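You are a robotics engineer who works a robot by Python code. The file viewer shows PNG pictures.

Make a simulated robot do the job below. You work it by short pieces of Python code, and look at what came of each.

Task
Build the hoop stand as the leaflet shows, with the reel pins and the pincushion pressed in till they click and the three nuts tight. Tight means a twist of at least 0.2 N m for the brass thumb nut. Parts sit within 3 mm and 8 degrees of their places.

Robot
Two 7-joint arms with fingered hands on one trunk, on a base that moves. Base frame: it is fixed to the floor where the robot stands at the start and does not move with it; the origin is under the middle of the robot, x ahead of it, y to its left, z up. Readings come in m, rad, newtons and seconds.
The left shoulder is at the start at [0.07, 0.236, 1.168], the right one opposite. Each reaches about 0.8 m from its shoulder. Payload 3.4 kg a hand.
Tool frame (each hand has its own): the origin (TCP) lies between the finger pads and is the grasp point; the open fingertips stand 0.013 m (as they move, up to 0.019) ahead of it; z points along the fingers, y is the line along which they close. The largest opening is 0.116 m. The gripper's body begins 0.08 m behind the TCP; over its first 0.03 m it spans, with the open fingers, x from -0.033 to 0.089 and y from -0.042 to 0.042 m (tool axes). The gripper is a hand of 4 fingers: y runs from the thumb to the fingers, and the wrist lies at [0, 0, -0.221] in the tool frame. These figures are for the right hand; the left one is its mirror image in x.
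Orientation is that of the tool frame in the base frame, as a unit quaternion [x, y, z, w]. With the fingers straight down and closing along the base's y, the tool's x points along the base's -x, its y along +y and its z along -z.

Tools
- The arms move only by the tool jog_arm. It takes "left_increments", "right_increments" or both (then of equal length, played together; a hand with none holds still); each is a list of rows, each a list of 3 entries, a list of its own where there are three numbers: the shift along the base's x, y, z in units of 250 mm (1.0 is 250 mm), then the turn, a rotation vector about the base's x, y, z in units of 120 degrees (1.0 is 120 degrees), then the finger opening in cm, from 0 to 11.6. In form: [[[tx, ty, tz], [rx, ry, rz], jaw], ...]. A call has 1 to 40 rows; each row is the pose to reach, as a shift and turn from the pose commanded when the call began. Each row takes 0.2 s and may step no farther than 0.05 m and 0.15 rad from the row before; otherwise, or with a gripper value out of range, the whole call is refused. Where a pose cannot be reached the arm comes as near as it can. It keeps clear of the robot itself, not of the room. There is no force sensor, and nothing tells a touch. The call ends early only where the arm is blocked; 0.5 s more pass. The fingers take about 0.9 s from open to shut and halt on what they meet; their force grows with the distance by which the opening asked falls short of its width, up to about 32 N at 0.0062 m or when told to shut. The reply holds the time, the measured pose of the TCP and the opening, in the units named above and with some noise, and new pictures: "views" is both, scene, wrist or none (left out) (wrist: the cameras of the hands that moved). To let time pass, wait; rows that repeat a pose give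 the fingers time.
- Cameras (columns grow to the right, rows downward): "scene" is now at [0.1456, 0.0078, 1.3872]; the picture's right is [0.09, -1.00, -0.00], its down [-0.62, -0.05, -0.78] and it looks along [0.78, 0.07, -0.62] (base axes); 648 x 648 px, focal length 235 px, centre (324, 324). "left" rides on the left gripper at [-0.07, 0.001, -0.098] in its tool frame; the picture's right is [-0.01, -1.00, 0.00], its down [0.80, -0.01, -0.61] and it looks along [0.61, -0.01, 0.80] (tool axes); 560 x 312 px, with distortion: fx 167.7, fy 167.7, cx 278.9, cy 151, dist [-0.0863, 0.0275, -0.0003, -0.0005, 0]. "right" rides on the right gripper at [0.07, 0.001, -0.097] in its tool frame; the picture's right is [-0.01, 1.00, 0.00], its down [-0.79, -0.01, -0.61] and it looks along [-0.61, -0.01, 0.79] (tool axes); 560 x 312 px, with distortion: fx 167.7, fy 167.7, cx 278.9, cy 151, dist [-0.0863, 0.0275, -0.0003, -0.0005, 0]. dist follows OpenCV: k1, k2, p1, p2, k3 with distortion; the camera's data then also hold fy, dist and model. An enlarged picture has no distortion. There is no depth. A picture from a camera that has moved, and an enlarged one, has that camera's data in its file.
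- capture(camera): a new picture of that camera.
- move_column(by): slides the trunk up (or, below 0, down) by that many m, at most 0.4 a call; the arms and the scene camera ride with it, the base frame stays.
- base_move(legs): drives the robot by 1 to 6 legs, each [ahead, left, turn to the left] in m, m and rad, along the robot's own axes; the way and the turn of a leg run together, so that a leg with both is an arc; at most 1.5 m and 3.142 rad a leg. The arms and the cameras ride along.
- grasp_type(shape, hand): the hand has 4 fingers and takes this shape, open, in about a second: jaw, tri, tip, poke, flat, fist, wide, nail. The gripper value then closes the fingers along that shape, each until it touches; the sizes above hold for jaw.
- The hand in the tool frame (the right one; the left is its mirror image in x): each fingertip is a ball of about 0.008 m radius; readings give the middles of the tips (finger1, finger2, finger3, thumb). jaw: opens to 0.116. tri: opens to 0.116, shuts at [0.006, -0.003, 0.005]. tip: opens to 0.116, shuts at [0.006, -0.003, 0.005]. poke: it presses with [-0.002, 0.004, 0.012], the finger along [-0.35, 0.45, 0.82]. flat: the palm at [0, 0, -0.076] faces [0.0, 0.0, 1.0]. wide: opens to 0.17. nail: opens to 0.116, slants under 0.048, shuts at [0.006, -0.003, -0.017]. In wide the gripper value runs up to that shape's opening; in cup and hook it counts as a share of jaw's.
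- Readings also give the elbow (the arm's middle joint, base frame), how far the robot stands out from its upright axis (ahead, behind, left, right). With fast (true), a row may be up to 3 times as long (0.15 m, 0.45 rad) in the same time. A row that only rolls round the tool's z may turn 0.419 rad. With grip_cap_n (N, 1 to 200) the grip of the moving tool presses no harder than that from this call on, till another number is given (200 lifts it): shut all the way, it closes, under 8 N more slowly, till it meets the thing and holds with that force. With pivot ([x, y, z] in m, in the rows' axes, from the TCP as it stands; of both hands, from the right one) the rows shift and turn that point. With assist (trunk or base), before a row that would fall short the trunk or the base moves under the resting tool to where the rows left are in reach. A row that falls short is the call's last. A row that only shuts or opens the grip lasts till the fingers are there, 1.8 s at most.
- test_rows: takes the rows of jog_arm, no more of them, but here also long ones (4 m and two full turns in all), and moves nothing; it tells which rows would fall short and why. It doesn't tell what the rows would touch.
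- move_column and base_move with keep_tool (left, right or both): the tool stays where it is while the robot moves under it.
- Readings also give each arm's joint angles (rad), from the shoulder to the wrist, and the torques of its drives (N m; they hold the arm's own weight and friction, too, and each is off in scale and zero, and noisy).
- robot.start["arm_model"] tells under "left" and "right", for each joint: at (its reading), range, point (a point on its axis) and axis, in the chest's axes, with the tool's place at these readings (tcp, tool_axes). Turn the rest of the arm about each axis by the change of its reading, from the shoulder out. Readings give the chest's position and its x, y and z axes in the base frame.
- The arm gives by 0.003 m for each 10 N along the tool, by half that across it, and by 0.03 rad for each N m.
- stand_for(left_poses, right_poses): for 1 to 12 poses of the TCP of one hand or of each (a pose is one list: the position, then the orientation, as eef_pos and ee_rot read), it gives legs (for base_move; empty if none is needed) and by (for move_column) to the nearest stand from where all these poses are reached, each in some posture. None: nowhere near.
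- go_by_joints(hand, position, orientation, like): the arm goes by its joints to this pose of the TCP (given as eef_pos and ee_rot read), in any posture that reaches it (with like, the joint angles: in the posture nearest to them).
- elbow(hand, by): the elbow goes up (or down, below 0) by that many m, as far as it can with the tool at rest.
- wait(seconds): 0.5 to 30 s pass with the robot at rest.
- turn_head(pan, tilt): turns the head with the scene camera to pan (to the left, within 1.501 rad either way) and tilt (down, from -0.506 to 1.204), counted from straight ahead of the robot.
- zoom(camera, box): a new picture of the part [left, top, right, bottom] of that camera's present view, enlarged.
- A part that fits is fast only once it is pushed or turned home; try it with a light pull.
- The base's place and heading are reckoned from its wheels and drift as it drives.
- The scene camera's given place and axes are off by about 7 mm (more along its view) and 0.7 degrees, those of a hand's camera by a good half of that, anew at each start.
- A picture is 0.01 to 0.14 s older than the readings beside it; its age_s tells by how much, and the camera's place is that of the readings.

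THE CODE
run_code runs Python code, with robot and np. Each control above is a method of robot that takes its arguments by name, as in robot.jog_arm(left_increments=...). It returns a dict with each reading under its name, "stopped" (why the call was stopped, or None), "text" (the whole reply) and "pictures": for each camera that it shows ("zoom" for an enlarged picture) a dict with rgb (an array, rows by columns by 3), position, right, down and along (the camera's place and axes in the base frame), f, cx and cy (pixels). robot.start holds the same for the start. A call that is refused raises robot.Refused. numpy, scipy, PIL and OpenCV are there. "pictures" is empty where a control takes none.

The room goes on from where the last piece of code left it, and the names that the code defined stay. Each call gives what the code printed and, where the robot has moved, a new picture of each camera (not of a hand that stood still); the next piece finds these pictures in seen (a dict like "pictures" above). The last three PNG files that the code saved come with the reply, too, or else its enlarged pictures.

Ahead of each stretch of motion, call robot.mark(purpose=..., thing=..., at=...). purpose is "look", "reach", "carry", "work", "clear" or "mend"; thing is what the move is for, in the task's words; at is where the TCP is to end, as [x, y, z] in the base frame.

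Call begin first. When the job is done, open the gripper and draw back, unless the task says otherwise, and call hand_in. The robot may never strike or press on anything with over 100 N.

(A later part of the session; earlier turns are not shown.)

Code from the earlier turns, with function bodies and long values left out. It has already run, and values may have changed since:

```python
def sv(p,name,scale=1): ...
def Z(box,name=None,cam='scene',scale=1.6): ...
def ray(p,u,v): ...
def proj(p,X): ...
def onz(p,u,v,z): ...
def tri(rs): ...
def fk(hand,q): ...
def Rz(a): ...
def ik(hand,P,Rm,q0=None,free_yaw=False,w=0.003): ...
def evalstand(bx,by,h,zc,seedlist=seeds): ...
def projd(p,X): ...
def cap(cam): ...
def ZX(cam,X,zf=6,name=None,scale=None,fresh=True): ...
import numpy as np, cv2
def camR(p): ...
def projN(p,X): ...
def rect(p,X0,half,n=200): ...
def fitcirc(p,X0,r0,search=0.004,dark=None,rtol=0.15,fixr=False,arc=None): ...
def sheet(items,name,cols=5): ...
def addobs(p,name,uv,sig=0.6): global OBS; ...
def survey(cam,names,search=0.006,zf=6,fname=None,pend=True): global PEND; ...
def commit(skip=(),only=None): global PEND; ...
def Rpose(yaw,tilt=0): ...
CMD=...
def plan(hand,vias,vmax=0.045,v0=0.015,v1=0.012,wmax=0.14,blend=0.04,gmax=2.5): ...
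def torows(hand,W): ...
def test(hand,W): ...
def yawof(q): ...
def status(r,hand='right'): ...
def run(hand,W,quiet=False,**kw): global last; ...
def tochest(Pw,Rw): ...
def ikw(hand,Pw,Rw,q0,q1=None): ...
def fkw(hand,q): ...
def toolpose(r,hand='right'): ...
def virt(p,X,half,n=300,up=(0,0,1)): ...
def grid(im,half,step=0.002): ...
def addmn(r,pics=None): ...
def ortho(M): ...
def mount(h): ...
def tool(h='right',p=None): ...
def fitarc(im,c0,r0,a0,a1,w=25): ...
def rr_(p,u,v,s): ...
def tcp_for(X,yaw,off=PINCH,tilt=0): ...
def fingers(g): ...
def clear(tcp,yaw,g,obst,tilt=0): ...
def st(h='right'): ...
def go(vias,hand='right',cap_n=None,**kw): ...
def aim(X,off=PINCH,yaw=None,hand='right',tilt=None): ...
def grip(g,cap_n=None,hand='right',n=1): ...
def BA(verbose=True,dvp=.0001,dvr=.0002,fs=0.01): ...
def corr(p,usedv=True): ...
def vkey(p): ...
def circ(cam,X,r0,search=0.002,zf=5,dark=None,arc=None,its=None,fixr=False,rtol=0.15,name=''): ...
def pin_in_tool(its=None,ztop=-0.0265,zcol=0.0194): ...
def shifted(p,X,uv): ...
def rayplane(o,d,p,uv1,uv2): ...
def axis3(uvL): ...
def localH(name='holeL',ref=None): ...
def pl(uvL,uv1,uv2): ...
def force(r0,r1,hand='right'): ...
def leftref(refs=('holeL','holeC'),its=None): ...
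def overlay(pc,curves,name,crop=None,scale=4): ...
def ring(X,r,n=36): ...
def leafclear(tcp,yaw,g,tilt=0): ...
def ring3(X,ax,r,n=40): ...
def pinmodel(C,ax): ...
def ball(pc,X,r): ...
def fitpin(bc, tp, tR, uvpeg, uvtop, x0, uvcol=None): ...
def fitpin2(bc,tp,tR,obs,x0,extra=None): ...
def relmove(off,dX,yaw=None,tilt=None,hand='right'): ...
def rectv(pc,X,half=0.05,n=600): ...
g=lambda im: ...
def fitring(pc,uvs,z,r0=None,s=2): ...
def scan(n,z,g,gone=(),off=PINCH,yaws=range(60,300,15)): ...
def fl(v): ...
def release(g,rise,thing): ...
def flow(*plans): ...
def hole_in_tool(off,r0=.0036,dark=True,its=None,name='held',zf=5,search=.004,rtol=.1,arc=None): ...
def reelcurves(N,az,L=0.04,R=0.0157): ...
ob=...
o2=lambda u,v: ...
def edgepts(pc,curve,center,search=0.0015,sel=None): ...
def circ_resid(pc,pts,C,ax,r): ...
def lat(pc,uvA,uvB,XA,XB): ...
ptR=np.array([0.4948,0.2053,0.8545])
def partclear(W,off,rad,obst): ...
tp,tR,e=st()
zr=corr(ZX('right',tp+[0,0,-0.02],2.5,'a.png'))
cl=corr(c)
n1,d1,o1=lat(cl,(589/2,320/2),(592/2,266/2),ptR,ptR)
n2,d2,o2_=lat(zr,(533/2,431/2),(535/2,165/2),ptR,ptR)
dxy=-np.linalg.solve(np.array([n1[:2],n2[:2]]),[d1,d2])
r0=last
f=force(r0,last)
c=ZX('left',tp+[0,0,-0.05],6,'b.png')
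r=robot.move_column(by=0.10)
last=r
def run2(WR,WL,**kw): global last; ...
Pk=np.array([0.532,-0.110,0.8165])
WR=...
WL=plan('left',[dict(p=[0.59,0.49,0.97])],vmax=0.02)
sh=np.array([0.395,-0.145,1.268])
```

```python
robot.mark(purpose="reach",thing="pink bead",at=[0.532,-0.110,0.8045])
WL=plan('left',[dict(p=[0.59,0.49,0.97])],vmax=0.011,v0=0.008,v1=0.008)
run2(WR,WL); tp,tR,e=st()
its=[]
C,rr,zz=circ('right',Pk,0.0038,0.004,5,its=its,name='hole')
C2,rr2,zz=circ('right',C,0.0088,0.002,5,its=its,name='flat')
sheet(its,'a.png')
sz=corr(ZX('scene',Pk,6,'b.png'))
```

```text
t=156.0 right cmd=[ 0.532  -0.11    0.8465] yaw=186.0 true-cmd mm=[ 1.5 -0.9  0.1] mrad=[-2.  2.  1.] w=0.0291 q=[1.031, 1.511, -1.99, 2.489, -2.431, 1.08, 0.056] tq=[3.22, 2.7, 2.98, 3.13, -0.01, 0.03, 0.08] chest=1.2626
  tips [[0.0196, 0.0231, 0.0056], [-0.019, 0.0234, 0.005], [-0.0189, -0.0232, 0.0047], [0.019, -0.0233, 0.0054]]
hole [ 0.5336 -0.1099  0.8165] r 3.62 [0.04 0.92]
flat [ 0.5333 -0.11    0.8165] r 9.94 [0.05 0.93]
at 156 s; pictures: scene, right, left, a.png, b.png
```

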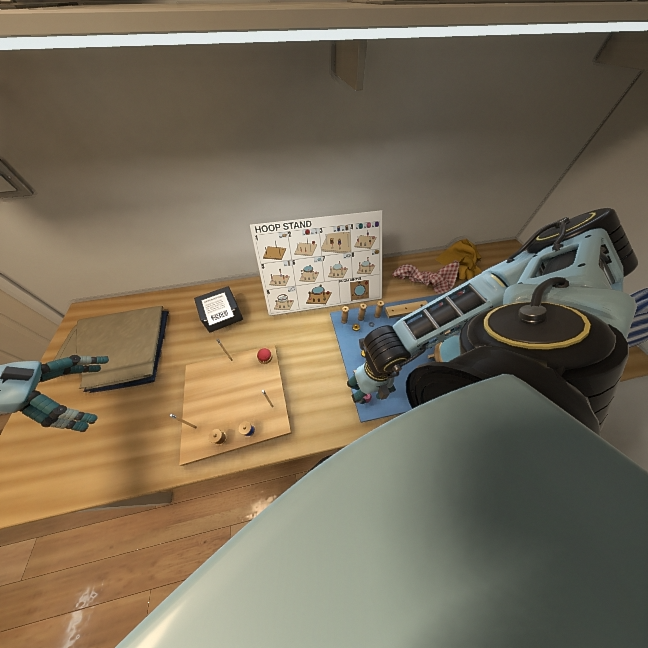

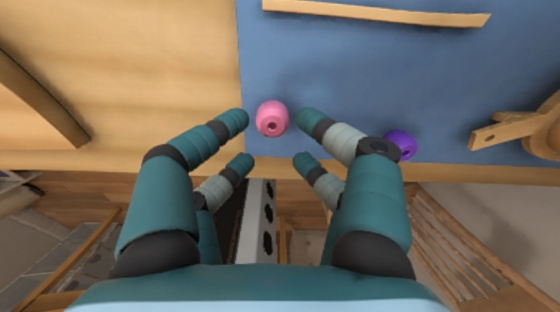

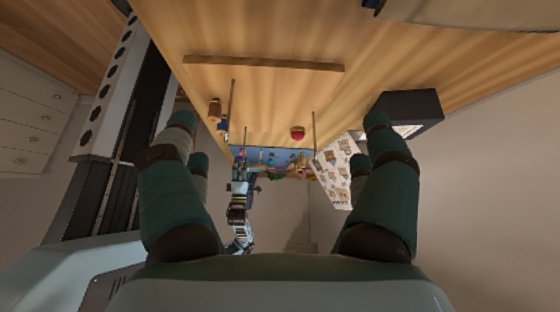

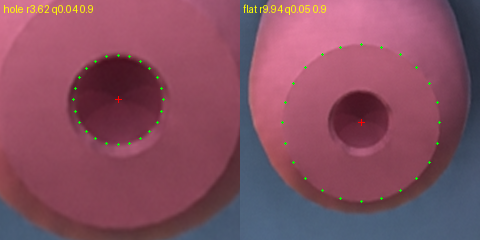

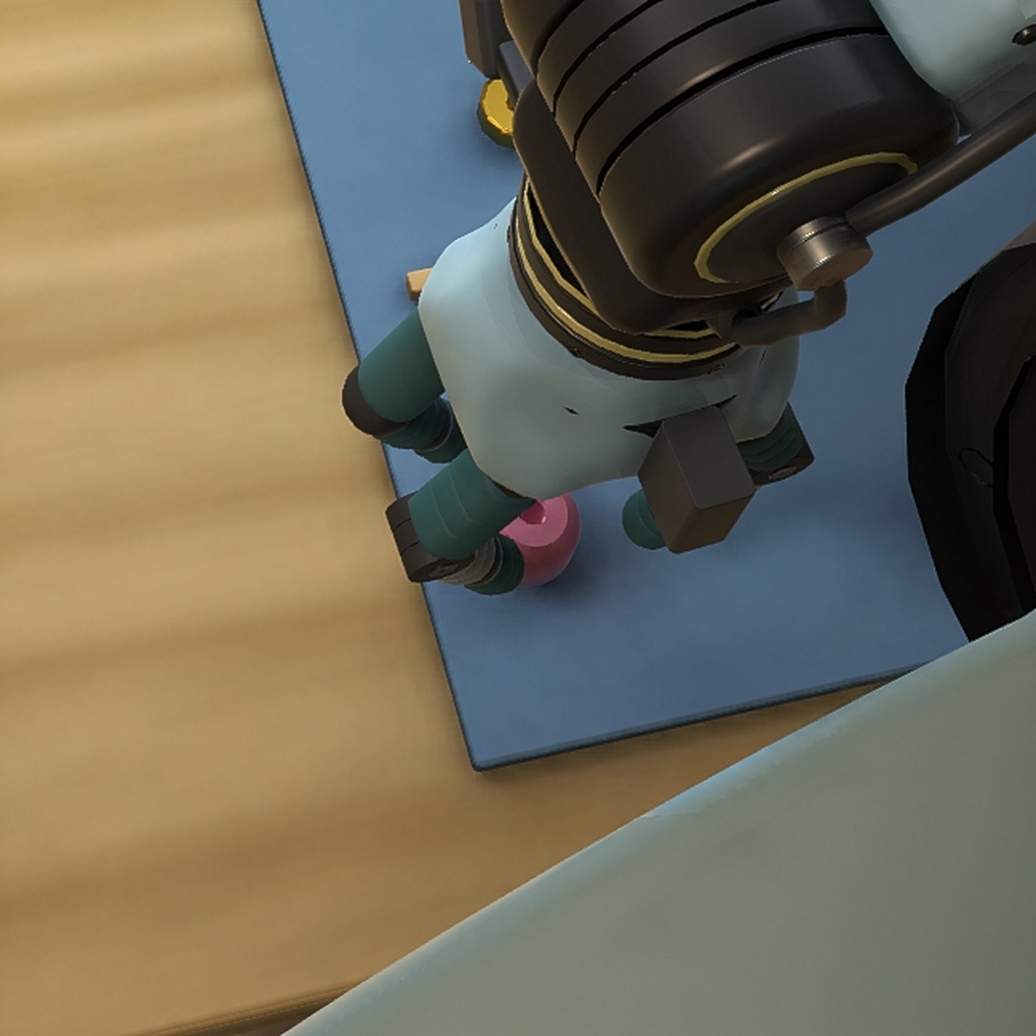

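```python
Tg=aim([0.5333,-0.110,0.8045],np.zeros(3))
go([dict(p=Tg,g=2.4)],v0=0.012,v1=0.008)
grip(0.0,cap_n=5)
tp,tR=tool(); zr=corr(ZX('right',tp+[0,0,-0.01],2.5,'a.png')); ZX('left',tp,6,'b.png');
```

```text
t=157.3 right cmd=[ 0.5318 -0.1091  0.8044] yaw=186.0 true-cmd mm=[0.2 0.6 0.3] mrad=[-1.  1. -0.] w=0.0241 q=[1.009, 1.382, -2.073, 2.349, -2.519, 0.993, 0.141] tq=[4.2, 2.69, 2.56, 3.12, -0.05, -0.08, 0.09] chest=1.2634
  tips [[0.0189, 0.0201, 0.0044], [-0.0184, 0.0196, 0.0046], [-0.0193, -0.0205, 0.0051], [0.0187, -0.0201, 0.0055]]
t=158.8 right cmd=[ 0.5318 -0.1091  0.8044] yaw=186.0 true-cmd mm=[0.1 0.4 0.2] mrad=[-2.  1. -0.] w=0.0051 q=[1.011, 1.382, -2.075, 2.349, -2.519, 0.993, 0.141] tq=[3.82, 2.74, 2.58, 3.32, 0.0, 0.0, 0.02] chest=1.2634
  tips [[0.0186, 0.0103, 0.004], [-0.0187, 0.0065, 0.0042], [-0.0182, -0.0069, 0.0036], [0.0193, -0.0088, 0.0038]]
at 159 s; pictures: scene, right, a.png, b.png
```

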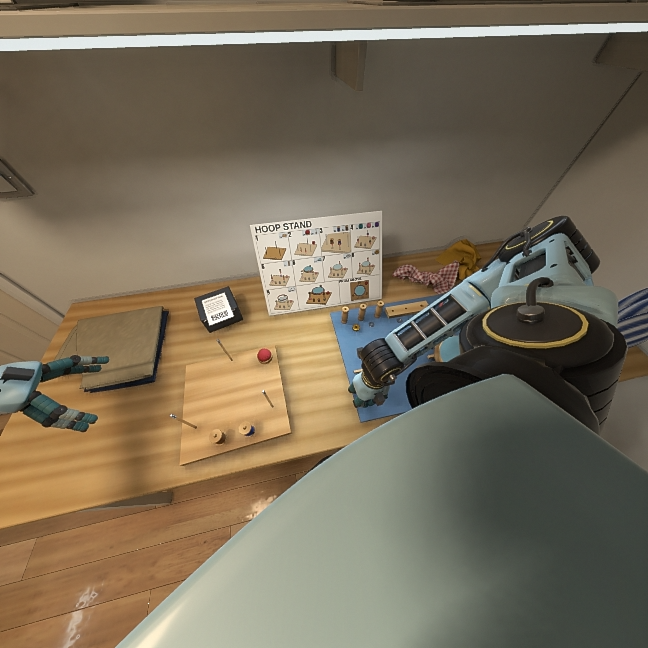

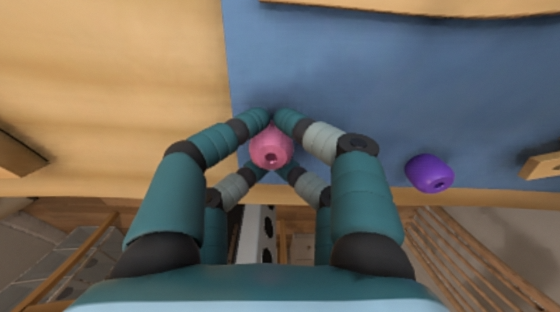

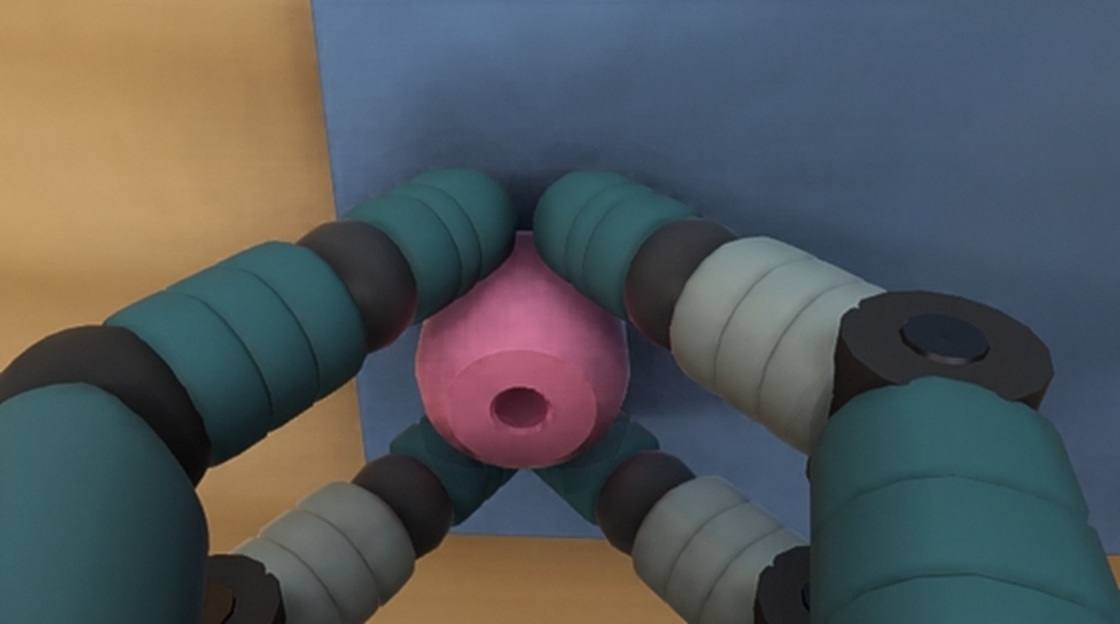

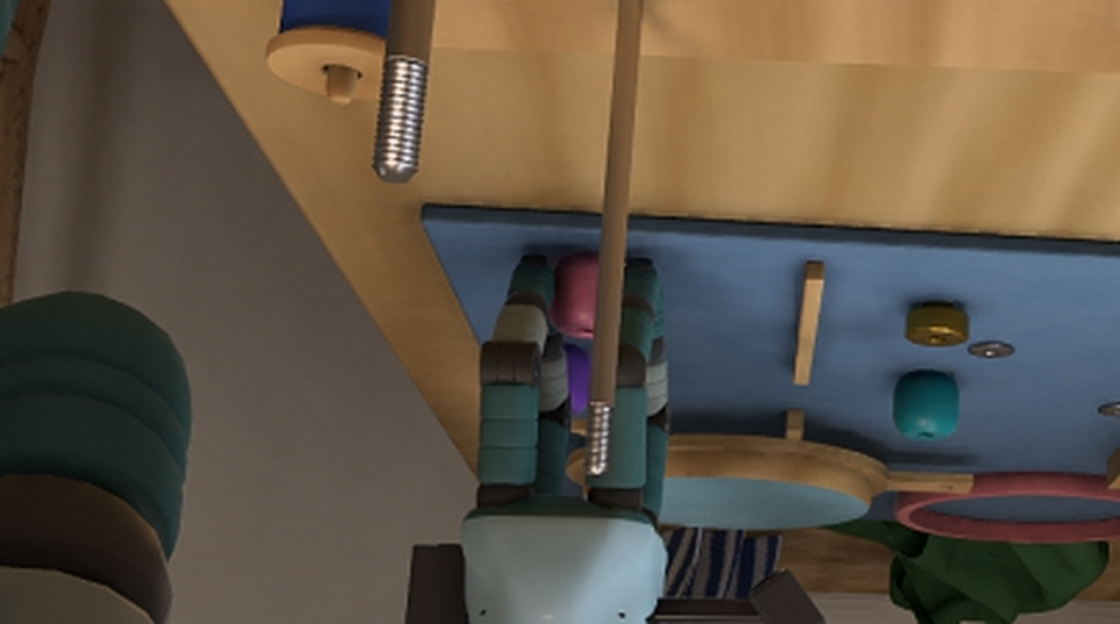

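```python
tipL=np.array([0.528,0.345,0.92]); tipR=np.array([0.55,0.147,0.92]); tipF=np.array([0.7106,0.2644,0.92])
def inhand(off,r=0.010,search=0.004,name='top',its=None,zf=4):
    tp,tR=tool(); X=tp+tR@np.array(off)
    zz=corr(ZX('right',X,zf)); tp,tR=tool('right',None); C,rr,q,im=fitcirc(zz,X,r,search,None,rtol=0.15)
    if its is not None: its.append((f'{name} r{rr*1000:.2f}',im))
    o=zz['position']; Cs=o+(C-o)*r/rr
    print(name,'on plane',(tR.T@(C-tp)*1000).round(1),'r',round(rr*1000,2),'by size',(tR.T@(Cs-tp)*1000).round(1),np.round(q,2)); return C,rr
its=[]; inhand([0,0,-0.012],its=its)
robot.mark(purpose="carry",thing="pink bead",at=[0.528,0.345,0.853])
go([dict(d=[0.004,0.002,0.03],blend=0.02),dict(p=[0.595,-0.02,0.86])],vmax=0.025,v0=0.008,v1=0.012)
inhand([0,0,-0.012],its=its); sheet(its,'a.png')
tp,tR=tool(); ZX('left',tp,6,'b.png');
```

```text
top on plane [ -0.2  -1.1 -12. ] r 10.24 by size [  1.5  -1.  -14. ] [0.12 0.89]
t=160.9 right cmd=[ 0.595 -0.02   0.86 ] yaw=186.0 true-cmd mm=[ 0.  1. -0.] mrad=[-3.  2.  1.] w=0.0045 q=[1.234, 1.168, -1.906, 2.265, -2.117, 1.187, 0.072] tq=[7.14, 0.99, 4.8, 2.58, 0.01, 0.03, 0.07] chest=1.2628
  tips [[0.0186, 0.0103, 0.004], [-0.0187, 0.0065, 0.0042], [-0.0182, -0.0069, 0.0036], [0.0193, -0.0088, 0.0038]]
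top on plane [ -0.2  -1.  -12. ] r 10.4 by size [  2.4  -0.8 -15.2] [0.13 0.89]
at 161 s; pictures: scene, right, a.png, b.png
```

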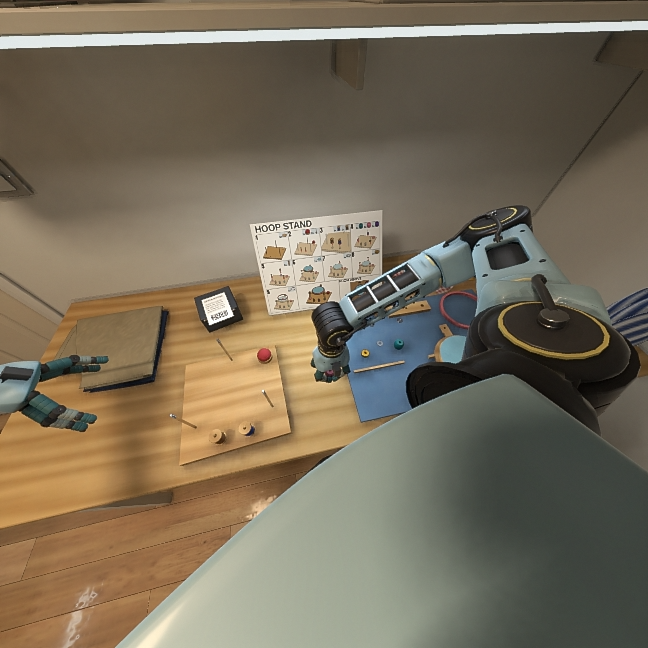

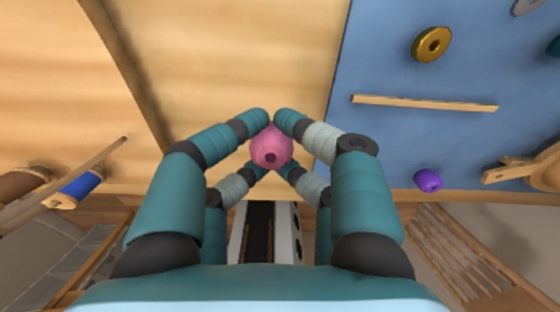

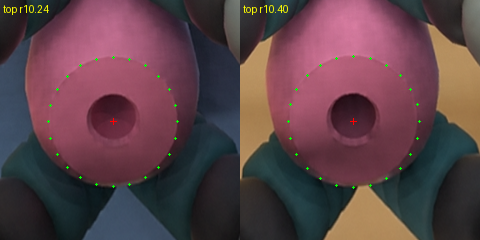

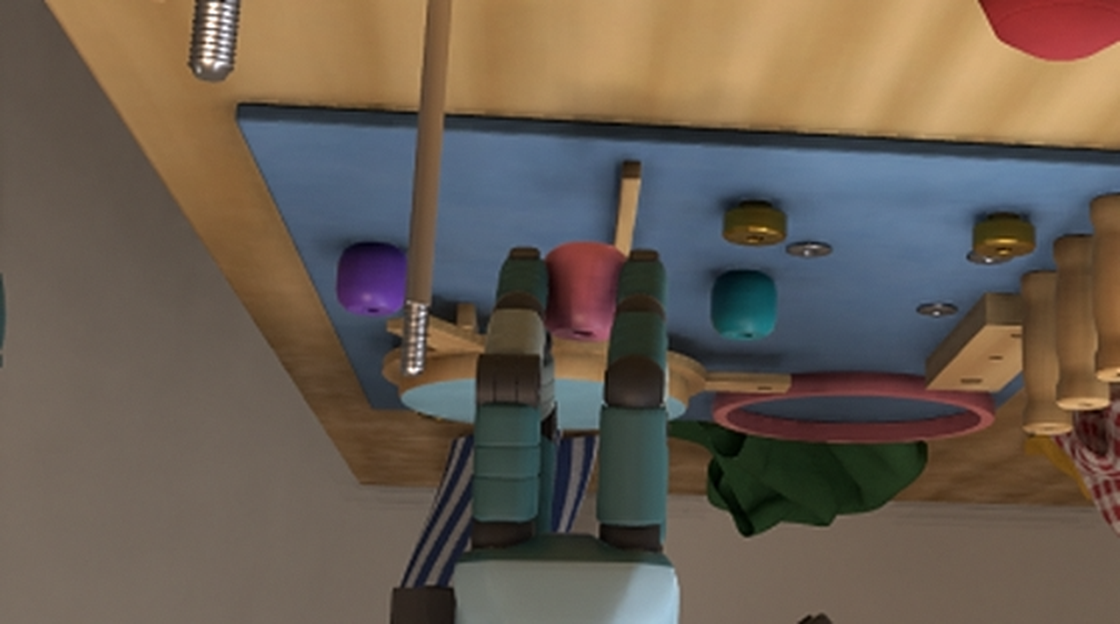

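```python
W=plan('right',[dict(p=[0.615,0.10,0.955],blend=0.06),dict(p=[0.535,0.33,0.968],blend=0.02),dict(p=[0.528,0.344,0.943])],vmax=0.042,v0=0.014,v1=0.007)
print(len(W),[min(clear(w[:3],w[3],w[5]/100,ob,w[4]).values()) for w in W],partclear(W,[0,0,0.017],0.014,ob)); test('right',W)
run('right',W,quiet=True); tp,tR,e=st()
zr=corr(ZX('right',tp+[0,0,-0.03],2,'a.png'))
cl=corr(ZX('left',tipL+[0,0,0.008],6,'b.png'))
```

```text
13 [108.2, 88.1, 69.0, 57.1, 38.8, 31.9, 43.8, 75.5, 65.5, 43.5, 32.7, 21.5, 15.9] [143, 123, 98, 72, 48, 36, 48, 78, 66, 40, 27, 15, 6]
every row is in reach
right fingertips at the last pose, as now bent (base frame): [[0.548, 0.337, 0.939], [0.51, 0.336, 0.939], [0.508, 0.35, 0.939], [0.546, 0.355, 0.939]]
t=165.1 right cmd=[0.528 0.344 0.943] yaw=186.0 true-cmd mm=[0.4 1.4 0.2] mrad=[ 0. -0. -1.] w=0.0051 q=[1.365, -0.162, -1.649, 1.154, -1.74, 1.445, 0.176] tq=[11.85, -1.52, 5.99, 1.14, -0.02, 0.02, 0.07] chest=1.2634
  tips [[0.019, 0.0081, 0.0043], [-0.0181, 0.0069, 0.0041], [-0.0182, -0.0069, 0.0036], [0.0193, -0.0089, 0.0032]]
at 165 s; pictures: scene, right, a.png, b.png
```

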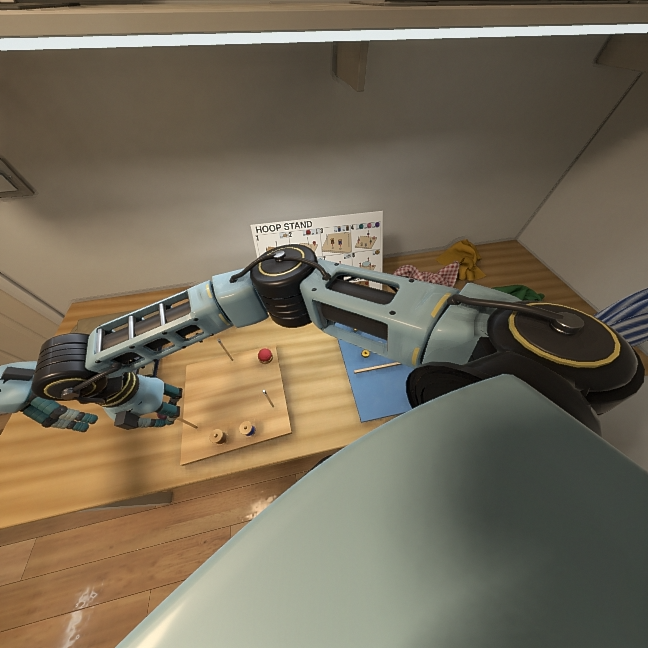

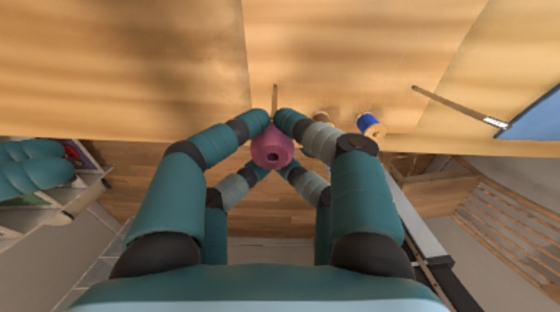

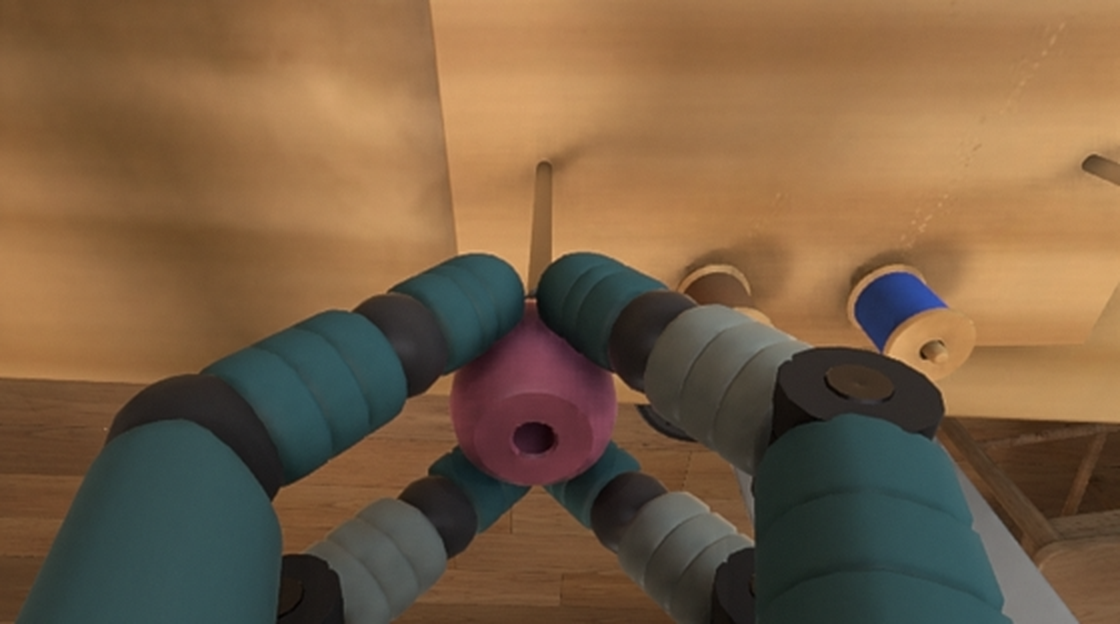

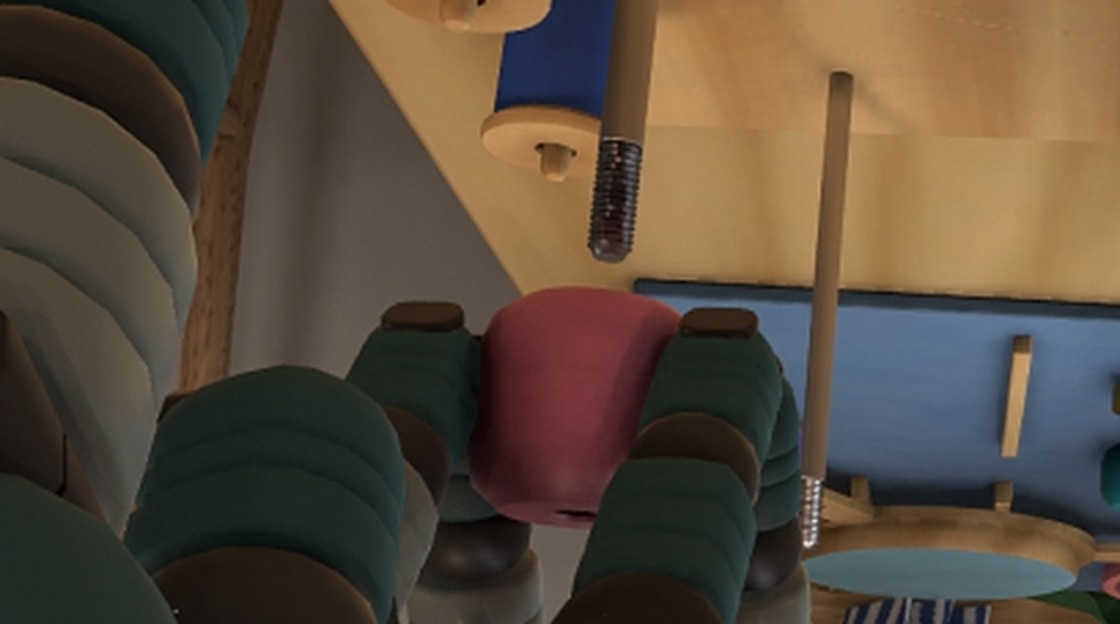

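```python
def solve2(L,Rr,X):
    n1,d1,o1=lat(cl,np.array(L[0])/2,np.array(L[1])/2,X,X); n2,d2,o2_=lat(zr,np.array(Rr[0])/2,np.array(Rr[1])/2,X,X)
    dxy=-np.linalg.solve(np.array([n1[:2],n2[:2]]),[d1,d2]); print('left',round(d1*1000,2),'right',round(d2*1000,2),'move',(dxy*1000).round(2),'z',o1[0][2].round(4),o1[1][2].round(4)); return dxy
dxy=solve2([(596.5,307.5),(609,258)],[(534.5,437),(540,290)],tipL)
solve2([(579,514),(609,258)],[(534.5,437),(544,165)],tipL)
r0=last
go([dict(d=[*dxy,-0.005],blend=0.002),dict(d=[0,0,-0.014])],vmax=0.005,v0=0.005,v1=0.004)
print(force(r0,last)); tp,tR=tool()
zr=corr(ZX('right',tp+[0,0,-0.03],2,'a.png'))
cl=corr(ZX('left',tipL+[0,0,0.0],6,'b.png'))
```

```text
left -0.9 right -0.06 move [ 0.91 -0.01] z 0.9278 0.9207
left -0.28 right 0.09 move [0.29 0.1 ] z 0.9559 0.9207
t=166.5 right cmd=[0.5289 0.344  0.924 ] yaw=186.0 true-cmd mm=[-0.4  1.8  0.3] mrad=[1. 4. 2.] w=0.0051 q=[1.333, -0.171, -1.674, 1.122, -1.758, 1.412, 0.161] tq=[10.9, -1.33, 5.22, 1.04, -0.19, -0.07, 0.11] chest=1.2634
  tips [[0.0191, 0.0078, 0.0028], [-0.0185, 0.0061, 0.0049], [-0.0182, -0.0069, 0.0036], [0.0193, -0.0089, 0.0032]]
[ 0.4  0.6 -3. ]
at 167 s; pictures: scene, right, a.png, b.png
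```

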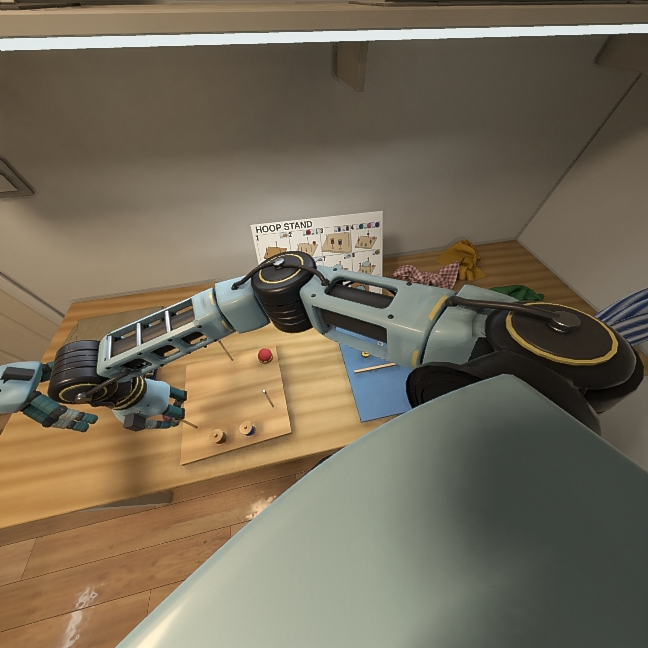

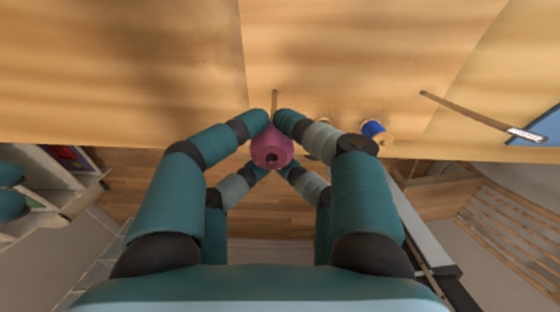

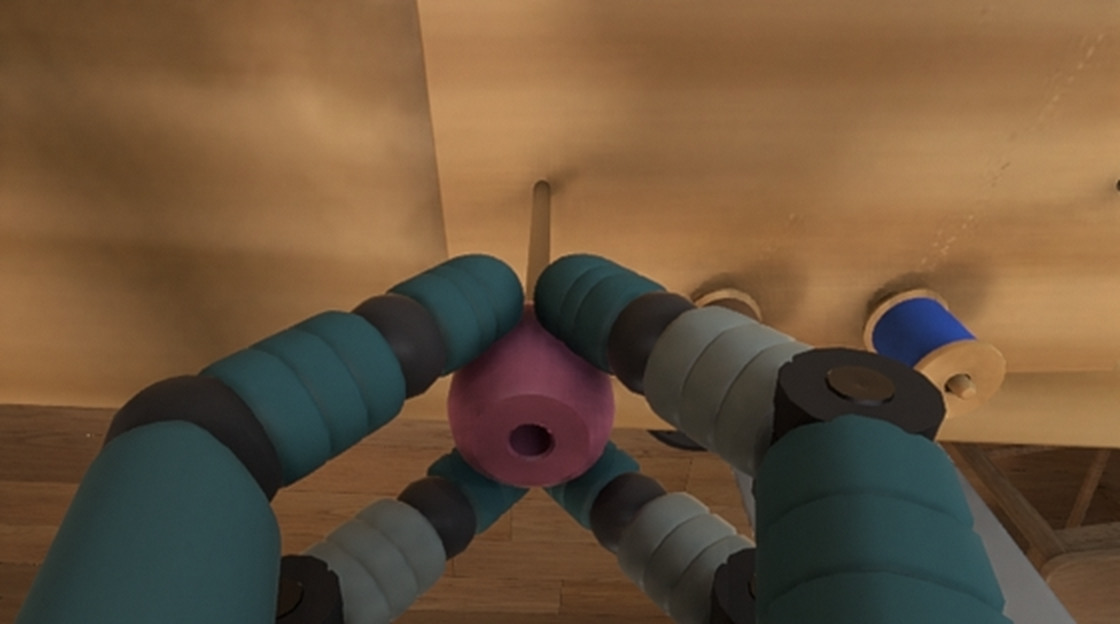

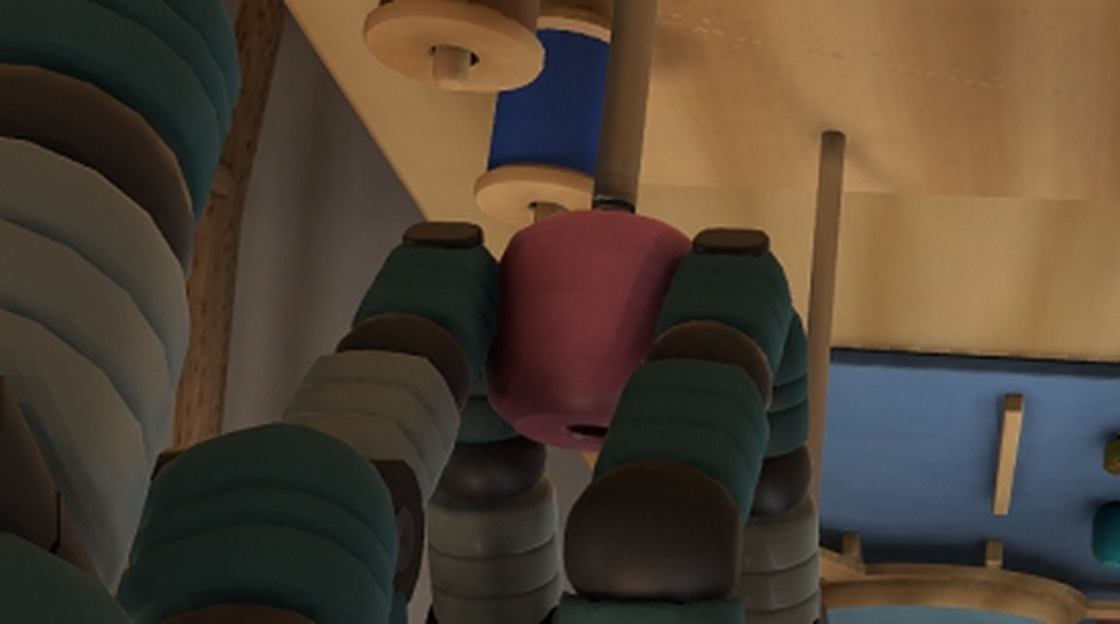

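```python
go([dict(d=[0.0,-0.0004,-0.068])],vmax=0.014,v0=0.008,v1=0.006)
print(force(r0,last))
robot.mark(purpose="clear",thing="pink bead",at=[0.529,0.3436,0.95])
grip(2.2)
cl=corr(ZX('left',tipL+[0,0,-0.08],3,'b.png'))
Tl=np.array([0.677,-0.2567,0.8165]); Pu=np.array([0.515,-0.2445,0.8165])
```

```text
t=168.2 right cmd=[0.5289 0.3436 0.856 ] yaw=186.0 true-cmd mm=[ 1.5 -0.7 -0.7] mrad=[2. 2. 1.] w=0.005 q=[1.211, -0.227, -1.756, 0.963, -1.81, 1.292, 0.098] tq=[10.75, -2.54, 3.96, 0.97, -0.27, 0.12, 0.08] chest=1.2634
  tips [[0.0193, 0.007, 0.003], [-0.0185, 0.0061, 0.0049], [-0.0182, -0.0069, 0.0036], [0.0193, -0.0089, 0.0032]]
[ 0.4 -0.1 -4.2]
t=169.4 right cmd=[0.5289 0.3436 0.856 ] yaw=186.0 true-cmd mm=[ 1.7 -0.9 -1. ] mrad=[3. 1. 1.] w=0.023 q=[1.211, -0.227, -1.756, 0.963, -1.812, 1.29, 0.099] tq=[11.48, -3.69, 4.87, 0.86, -0.02, 0.0, 0.01] chest=1.2634
  tips [[0.0188, 0.0187, 0.0058], [-0.019, 0.0203, 0.0057], [-0.0193, -0.0199, 0.004], [0.0188, -0.0204, 0.0044]]
at 169 s; pictures: scene, right, b.png
```

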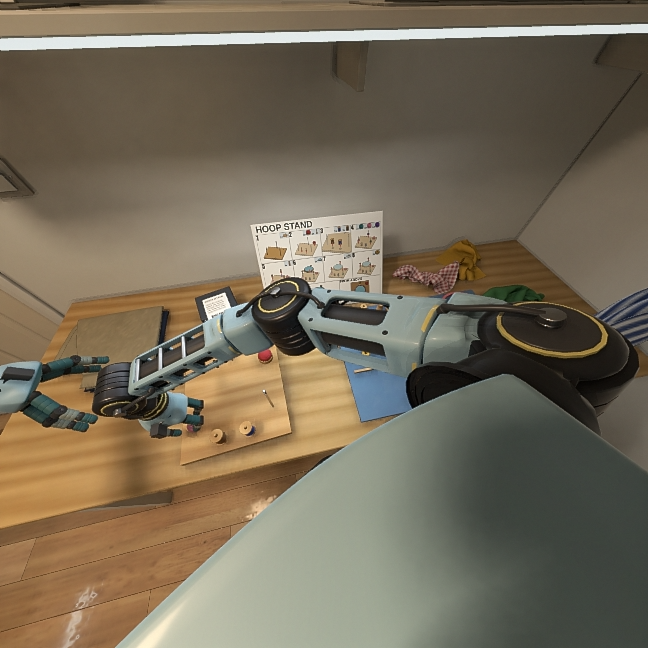

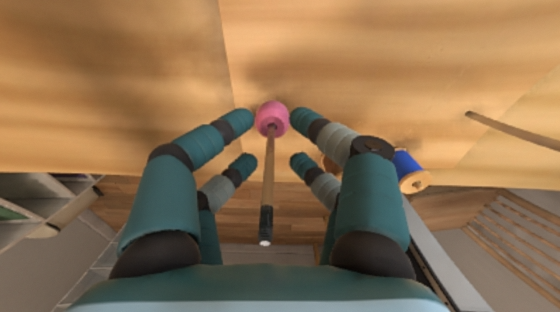

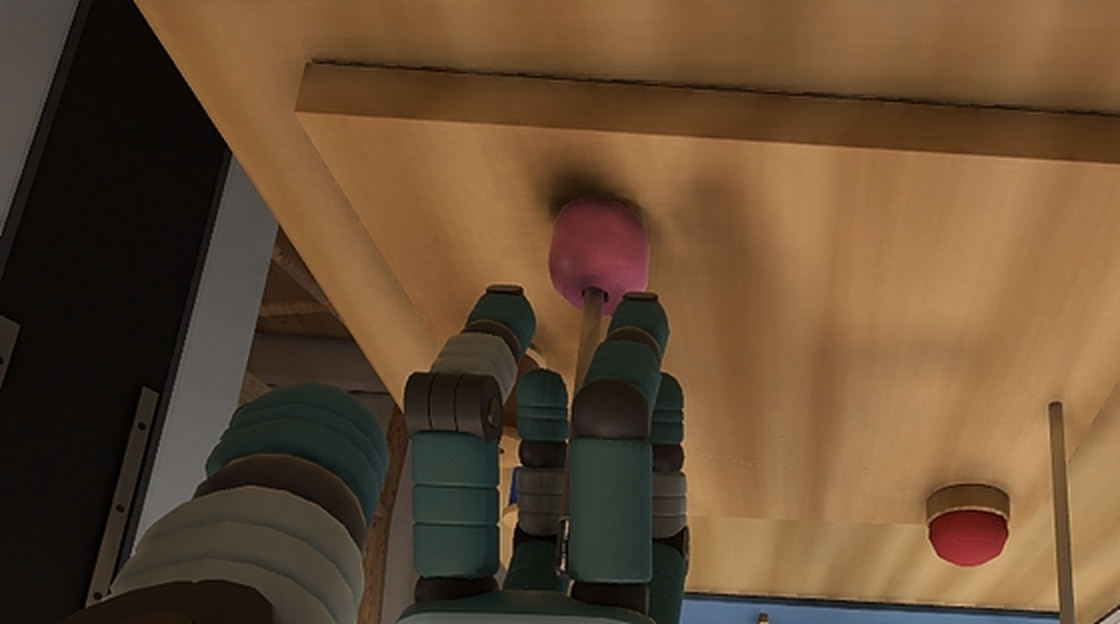

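```python
W=plan('right',[dict(d=[0,0,0.11],blend=0.025),dict(p=[0.63,0.10,0.965],g=2.8,blend=0.08),dict(p=[0.585,-0.19,0.885],blend=0.05),dict(p=Pu+[0,0,0.03])],v0=0.01)
print(len(W),[min(clear(w[:3],w[3],w[5]/100,ob,w[4]).values()) for w in W]); test('right',W); print(np.linalg.norm(W[:,:3]+[0,0,0.221]-sh,axis=1).round(3))
robot.mark(purpose="reach",thing="purple bead",at=[0.515,-0.2445,0.8045])
run('right',W,quiet=True); tp,tR,e=st()
its=[]
C,rr,zz=circ('right',Pu,0.0038,0.004,5,its=its,name='hole')
C2,rr2,zz=circ('right',C,0.010,0.002,5,its=its,name='flat')
sheet(its,'a.png')
```

```text
20 [13.3, 13.3, 13.8, 32.4, 46.1, 75.7, 46.3, 43.6, 47.2, 65.2, 92.0, 119.3, 151.9, 169.1, 175.4, 185.3, 203.4, 224.2, 241.8, 254.1]
every row is in reach
right fingertips at the last pose, as now bent (base frame): [[0.536, -0.261, 0.841], [0.498, -0.266, 0.841], [0.494, -0.227, 0.842], [0.532, -0.223, 0.841]]
[0.536 0.529 0.52  0.501 0.467 0.436 0.407 0.382 0.356 0.33  0.304 0.281 0.263 0.251 0.247 0.248 0.249 0.249 0.251 0.254]
t=174.1 right cmd=[ 0.515  -0.2445  0.8465] yaw=186.0 true-cmd mm=[ 0.9 -0.2  1.1] mrad=[3. 2. 0.] w=0.0271 q=[1.028, 2.079, -2.168, 2.457, -2.407, 0.744, -0.487] tq=[-1.34, 3.46, 2.16, 2.34, 0.03, -0.02, 0.02] chest=1.261
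  tips [[0.0198, 0.0224, 0.0054], [-0.0192, 0.0222, 0.0054], [-0.0188, -0.022, 0.0057], [0.0194, -0.0221, 0.0057]]
hole [ 0.5151 -0.243   0.8165] r 3.71 [0.05 0.94]
flat [ 0.5138 -0.243   0.8165] r 10.74 [0.23 0.85]
at 174 s; pictures: scene, right, a.png
```

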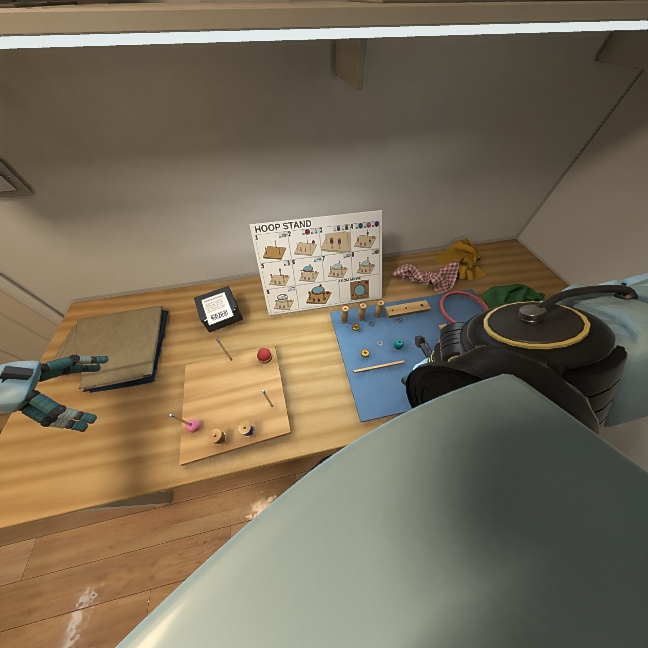

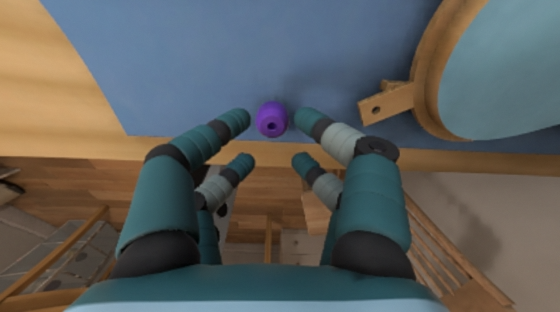

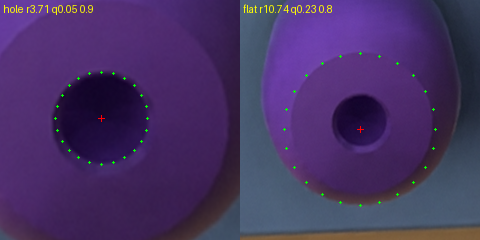

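```python
HP=[]
def keep(X,zf,cam='right'):
    z=corr(ZX(cam,X,zf)); HP.append(z); return z
z1=keep([0.53,-0.335,0.805],5); z2=keep([0.598,-0.40,0.82],2.2)
Tg=aim([0.5150,-0.2433,0.8045],np.zeros(3))
go([dict(p=Tg,g=2.4)],v0=0.012,v1=0.008)
z3=keep([0.56,-0.37,0.81],3); sv(z3,'c.png',2)
grip(0.0,cap_n=5)
its=[]; inhand([0,0,-0.012],its=its)
W=plan('right',[dict(d=[0.004,0.002,0.035],blend=0.02),dict(p=[0.60,-0.15,0.88],blend=0.05),dict(p=[0.69,0.17,0.965],blend=0.05),dict(p=[0.708,0.255,0.966],blend=0.015),dict(p=[0.7106,0.2638,0.943])],vmax=0.042,v0=0.008,v1=0.007)
print(len(W),[min(clear(w[:3],w[3],w[5]/100,ob,w[4]).values()) for w in W],partclear(W,[0,0,0.017],0.014,ob)); test('right',W)
tp,tR=tool(); zr=corr(ZX('right',tp+[0,0,-0.01],2.5,'a.png'))
```

```text
t=176.1 right cmd=[ 0.5141 -0.2431  0.8034] yaw=186.0 true-cmd mm=[-0.3 -0.1  0.1] mrad=[ 2.  4. -0.] w=0.0238 q=[1.042, 1.871, -2.286, 2.32, -2.571, 0.667, -0.262] tq=[0.38, 3.5, 1.43, 2.22, -0.05, -0.07, 0.07] chest=1.2632
  tips [[0.0183, 0.0195, 0.0042], [-0.0194, 0.02, 0.0042], [-0.0182, -0.0204, 0.0053], [0.019, -0.021, 0.0039]]
t=177.6 right cmd=[ 0.5141 -0.2431  0.8034] yaw=186.0 true-cmd mm=[-0.3 -0.2 -0.2] mrad=[ 2.  4. -0.] w=0.0023 q=[1.042, 1.869, -2.288, 2.318, -2.573, 0.667, -0.258] tq=[0.01, 3.67, 2.0, 2.18, -0.01, -0.05, 0.0] chest=1.2632
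  tips [[0.0197, 0.0101, 0.0038], [-0.0186, 0.0065, 0.0035], [-0.0183, -0.0076, 0.0039], [0.019, -0.0055, 0.0032]]
top on plane [ -1.3  -0.3 -12. ] r 10.29 by size [  0.6  -0.2 -14.3] [0.05 0.86]
18 [252.2, 245.9, 225.0, 200.4, 175.8, 158.4, 149.6, 151.4, 127.6, 108.8, 99.8, 98.9, 92.9, 63.0, 41.1, 32.8, 22.6, 16.0] [268, 262, 242, 215, 190, 171, 163, 164, 155, 126, 105, 99, 100, 64, 38, 28, 16, 6]
every row is in reach
right fingertips at the last pose, as now bent (base frame): [[0.731, 0.256, 0.939], [0.692, 0.256, 0.939], [0.691, 0.27, 0.939], [0.729, 0.272, 0.939]]
at 178 s; pictures: scene, right, c.png, a.png
```

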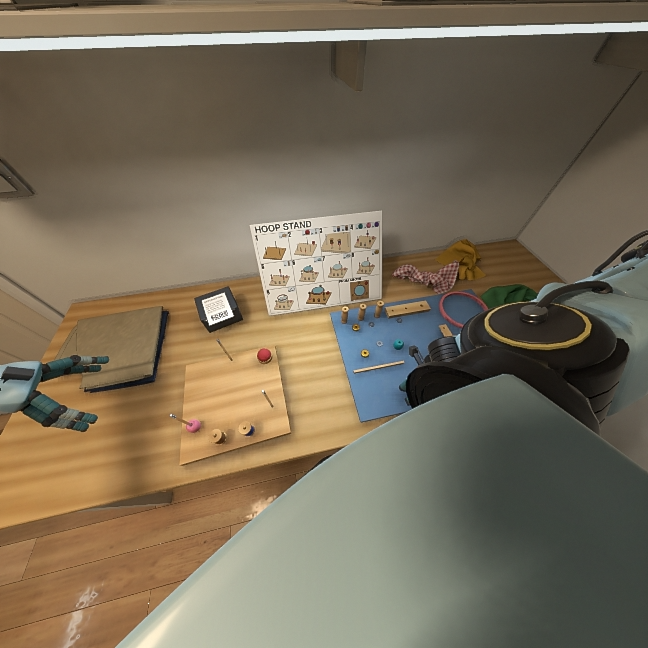

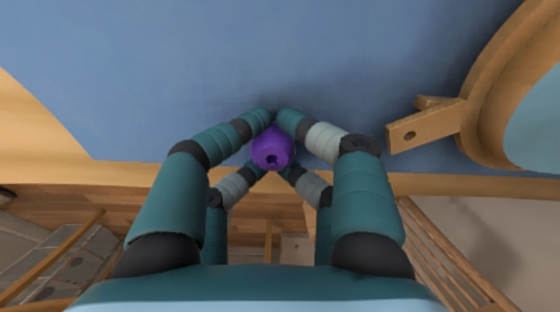

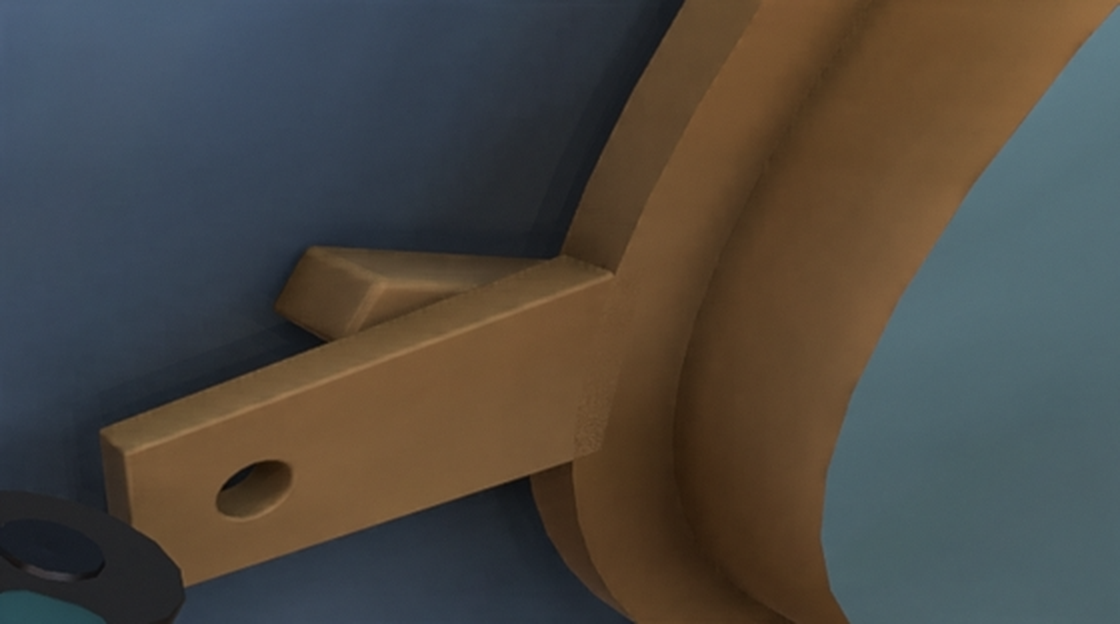

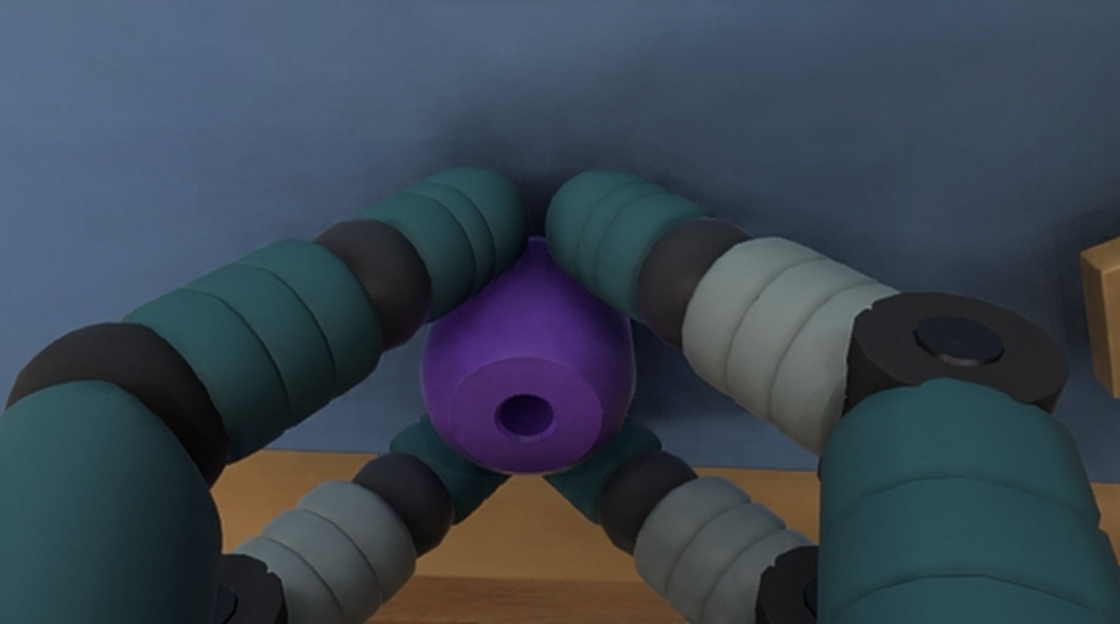

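```python
robot.mark(purpose="carry",thing="purple bead",at=[0.7106,0.2638,0.856])
run('right',W,quiet=True); tp,tR,e=st()
zr=corr(ZX('right',tp+[0,0,-0.03],2,'a.png'))
cl=corr(ZX('left',tipF+[0,0,0.008],6,'b.png'))
```

```text
t=182.6 right cmd=[0.7106 0.2638 0.943 ] yaw=186.0 true-cmd mm=[-0.2  0.1 -0.6] mrad=[1. 1. 1.] w=0.0021 q=[1.388, 0.183, -1.597, 1.086, -1.703, 1.429, -0.246] tq=[13.95, -0.44, 5.46, 0.88, -0.01, 0.01, 0.01] chest=1.2625
  tips [[0.0191, 0.0082, 0.0029], [-0.0186, 0.0065, 0.0035], [-0.0193, -0.0071, 0.0033], [0.0186, -0.0059, 0.003]]
at 183 s; pictures: scene, right, a.png, b.png
```

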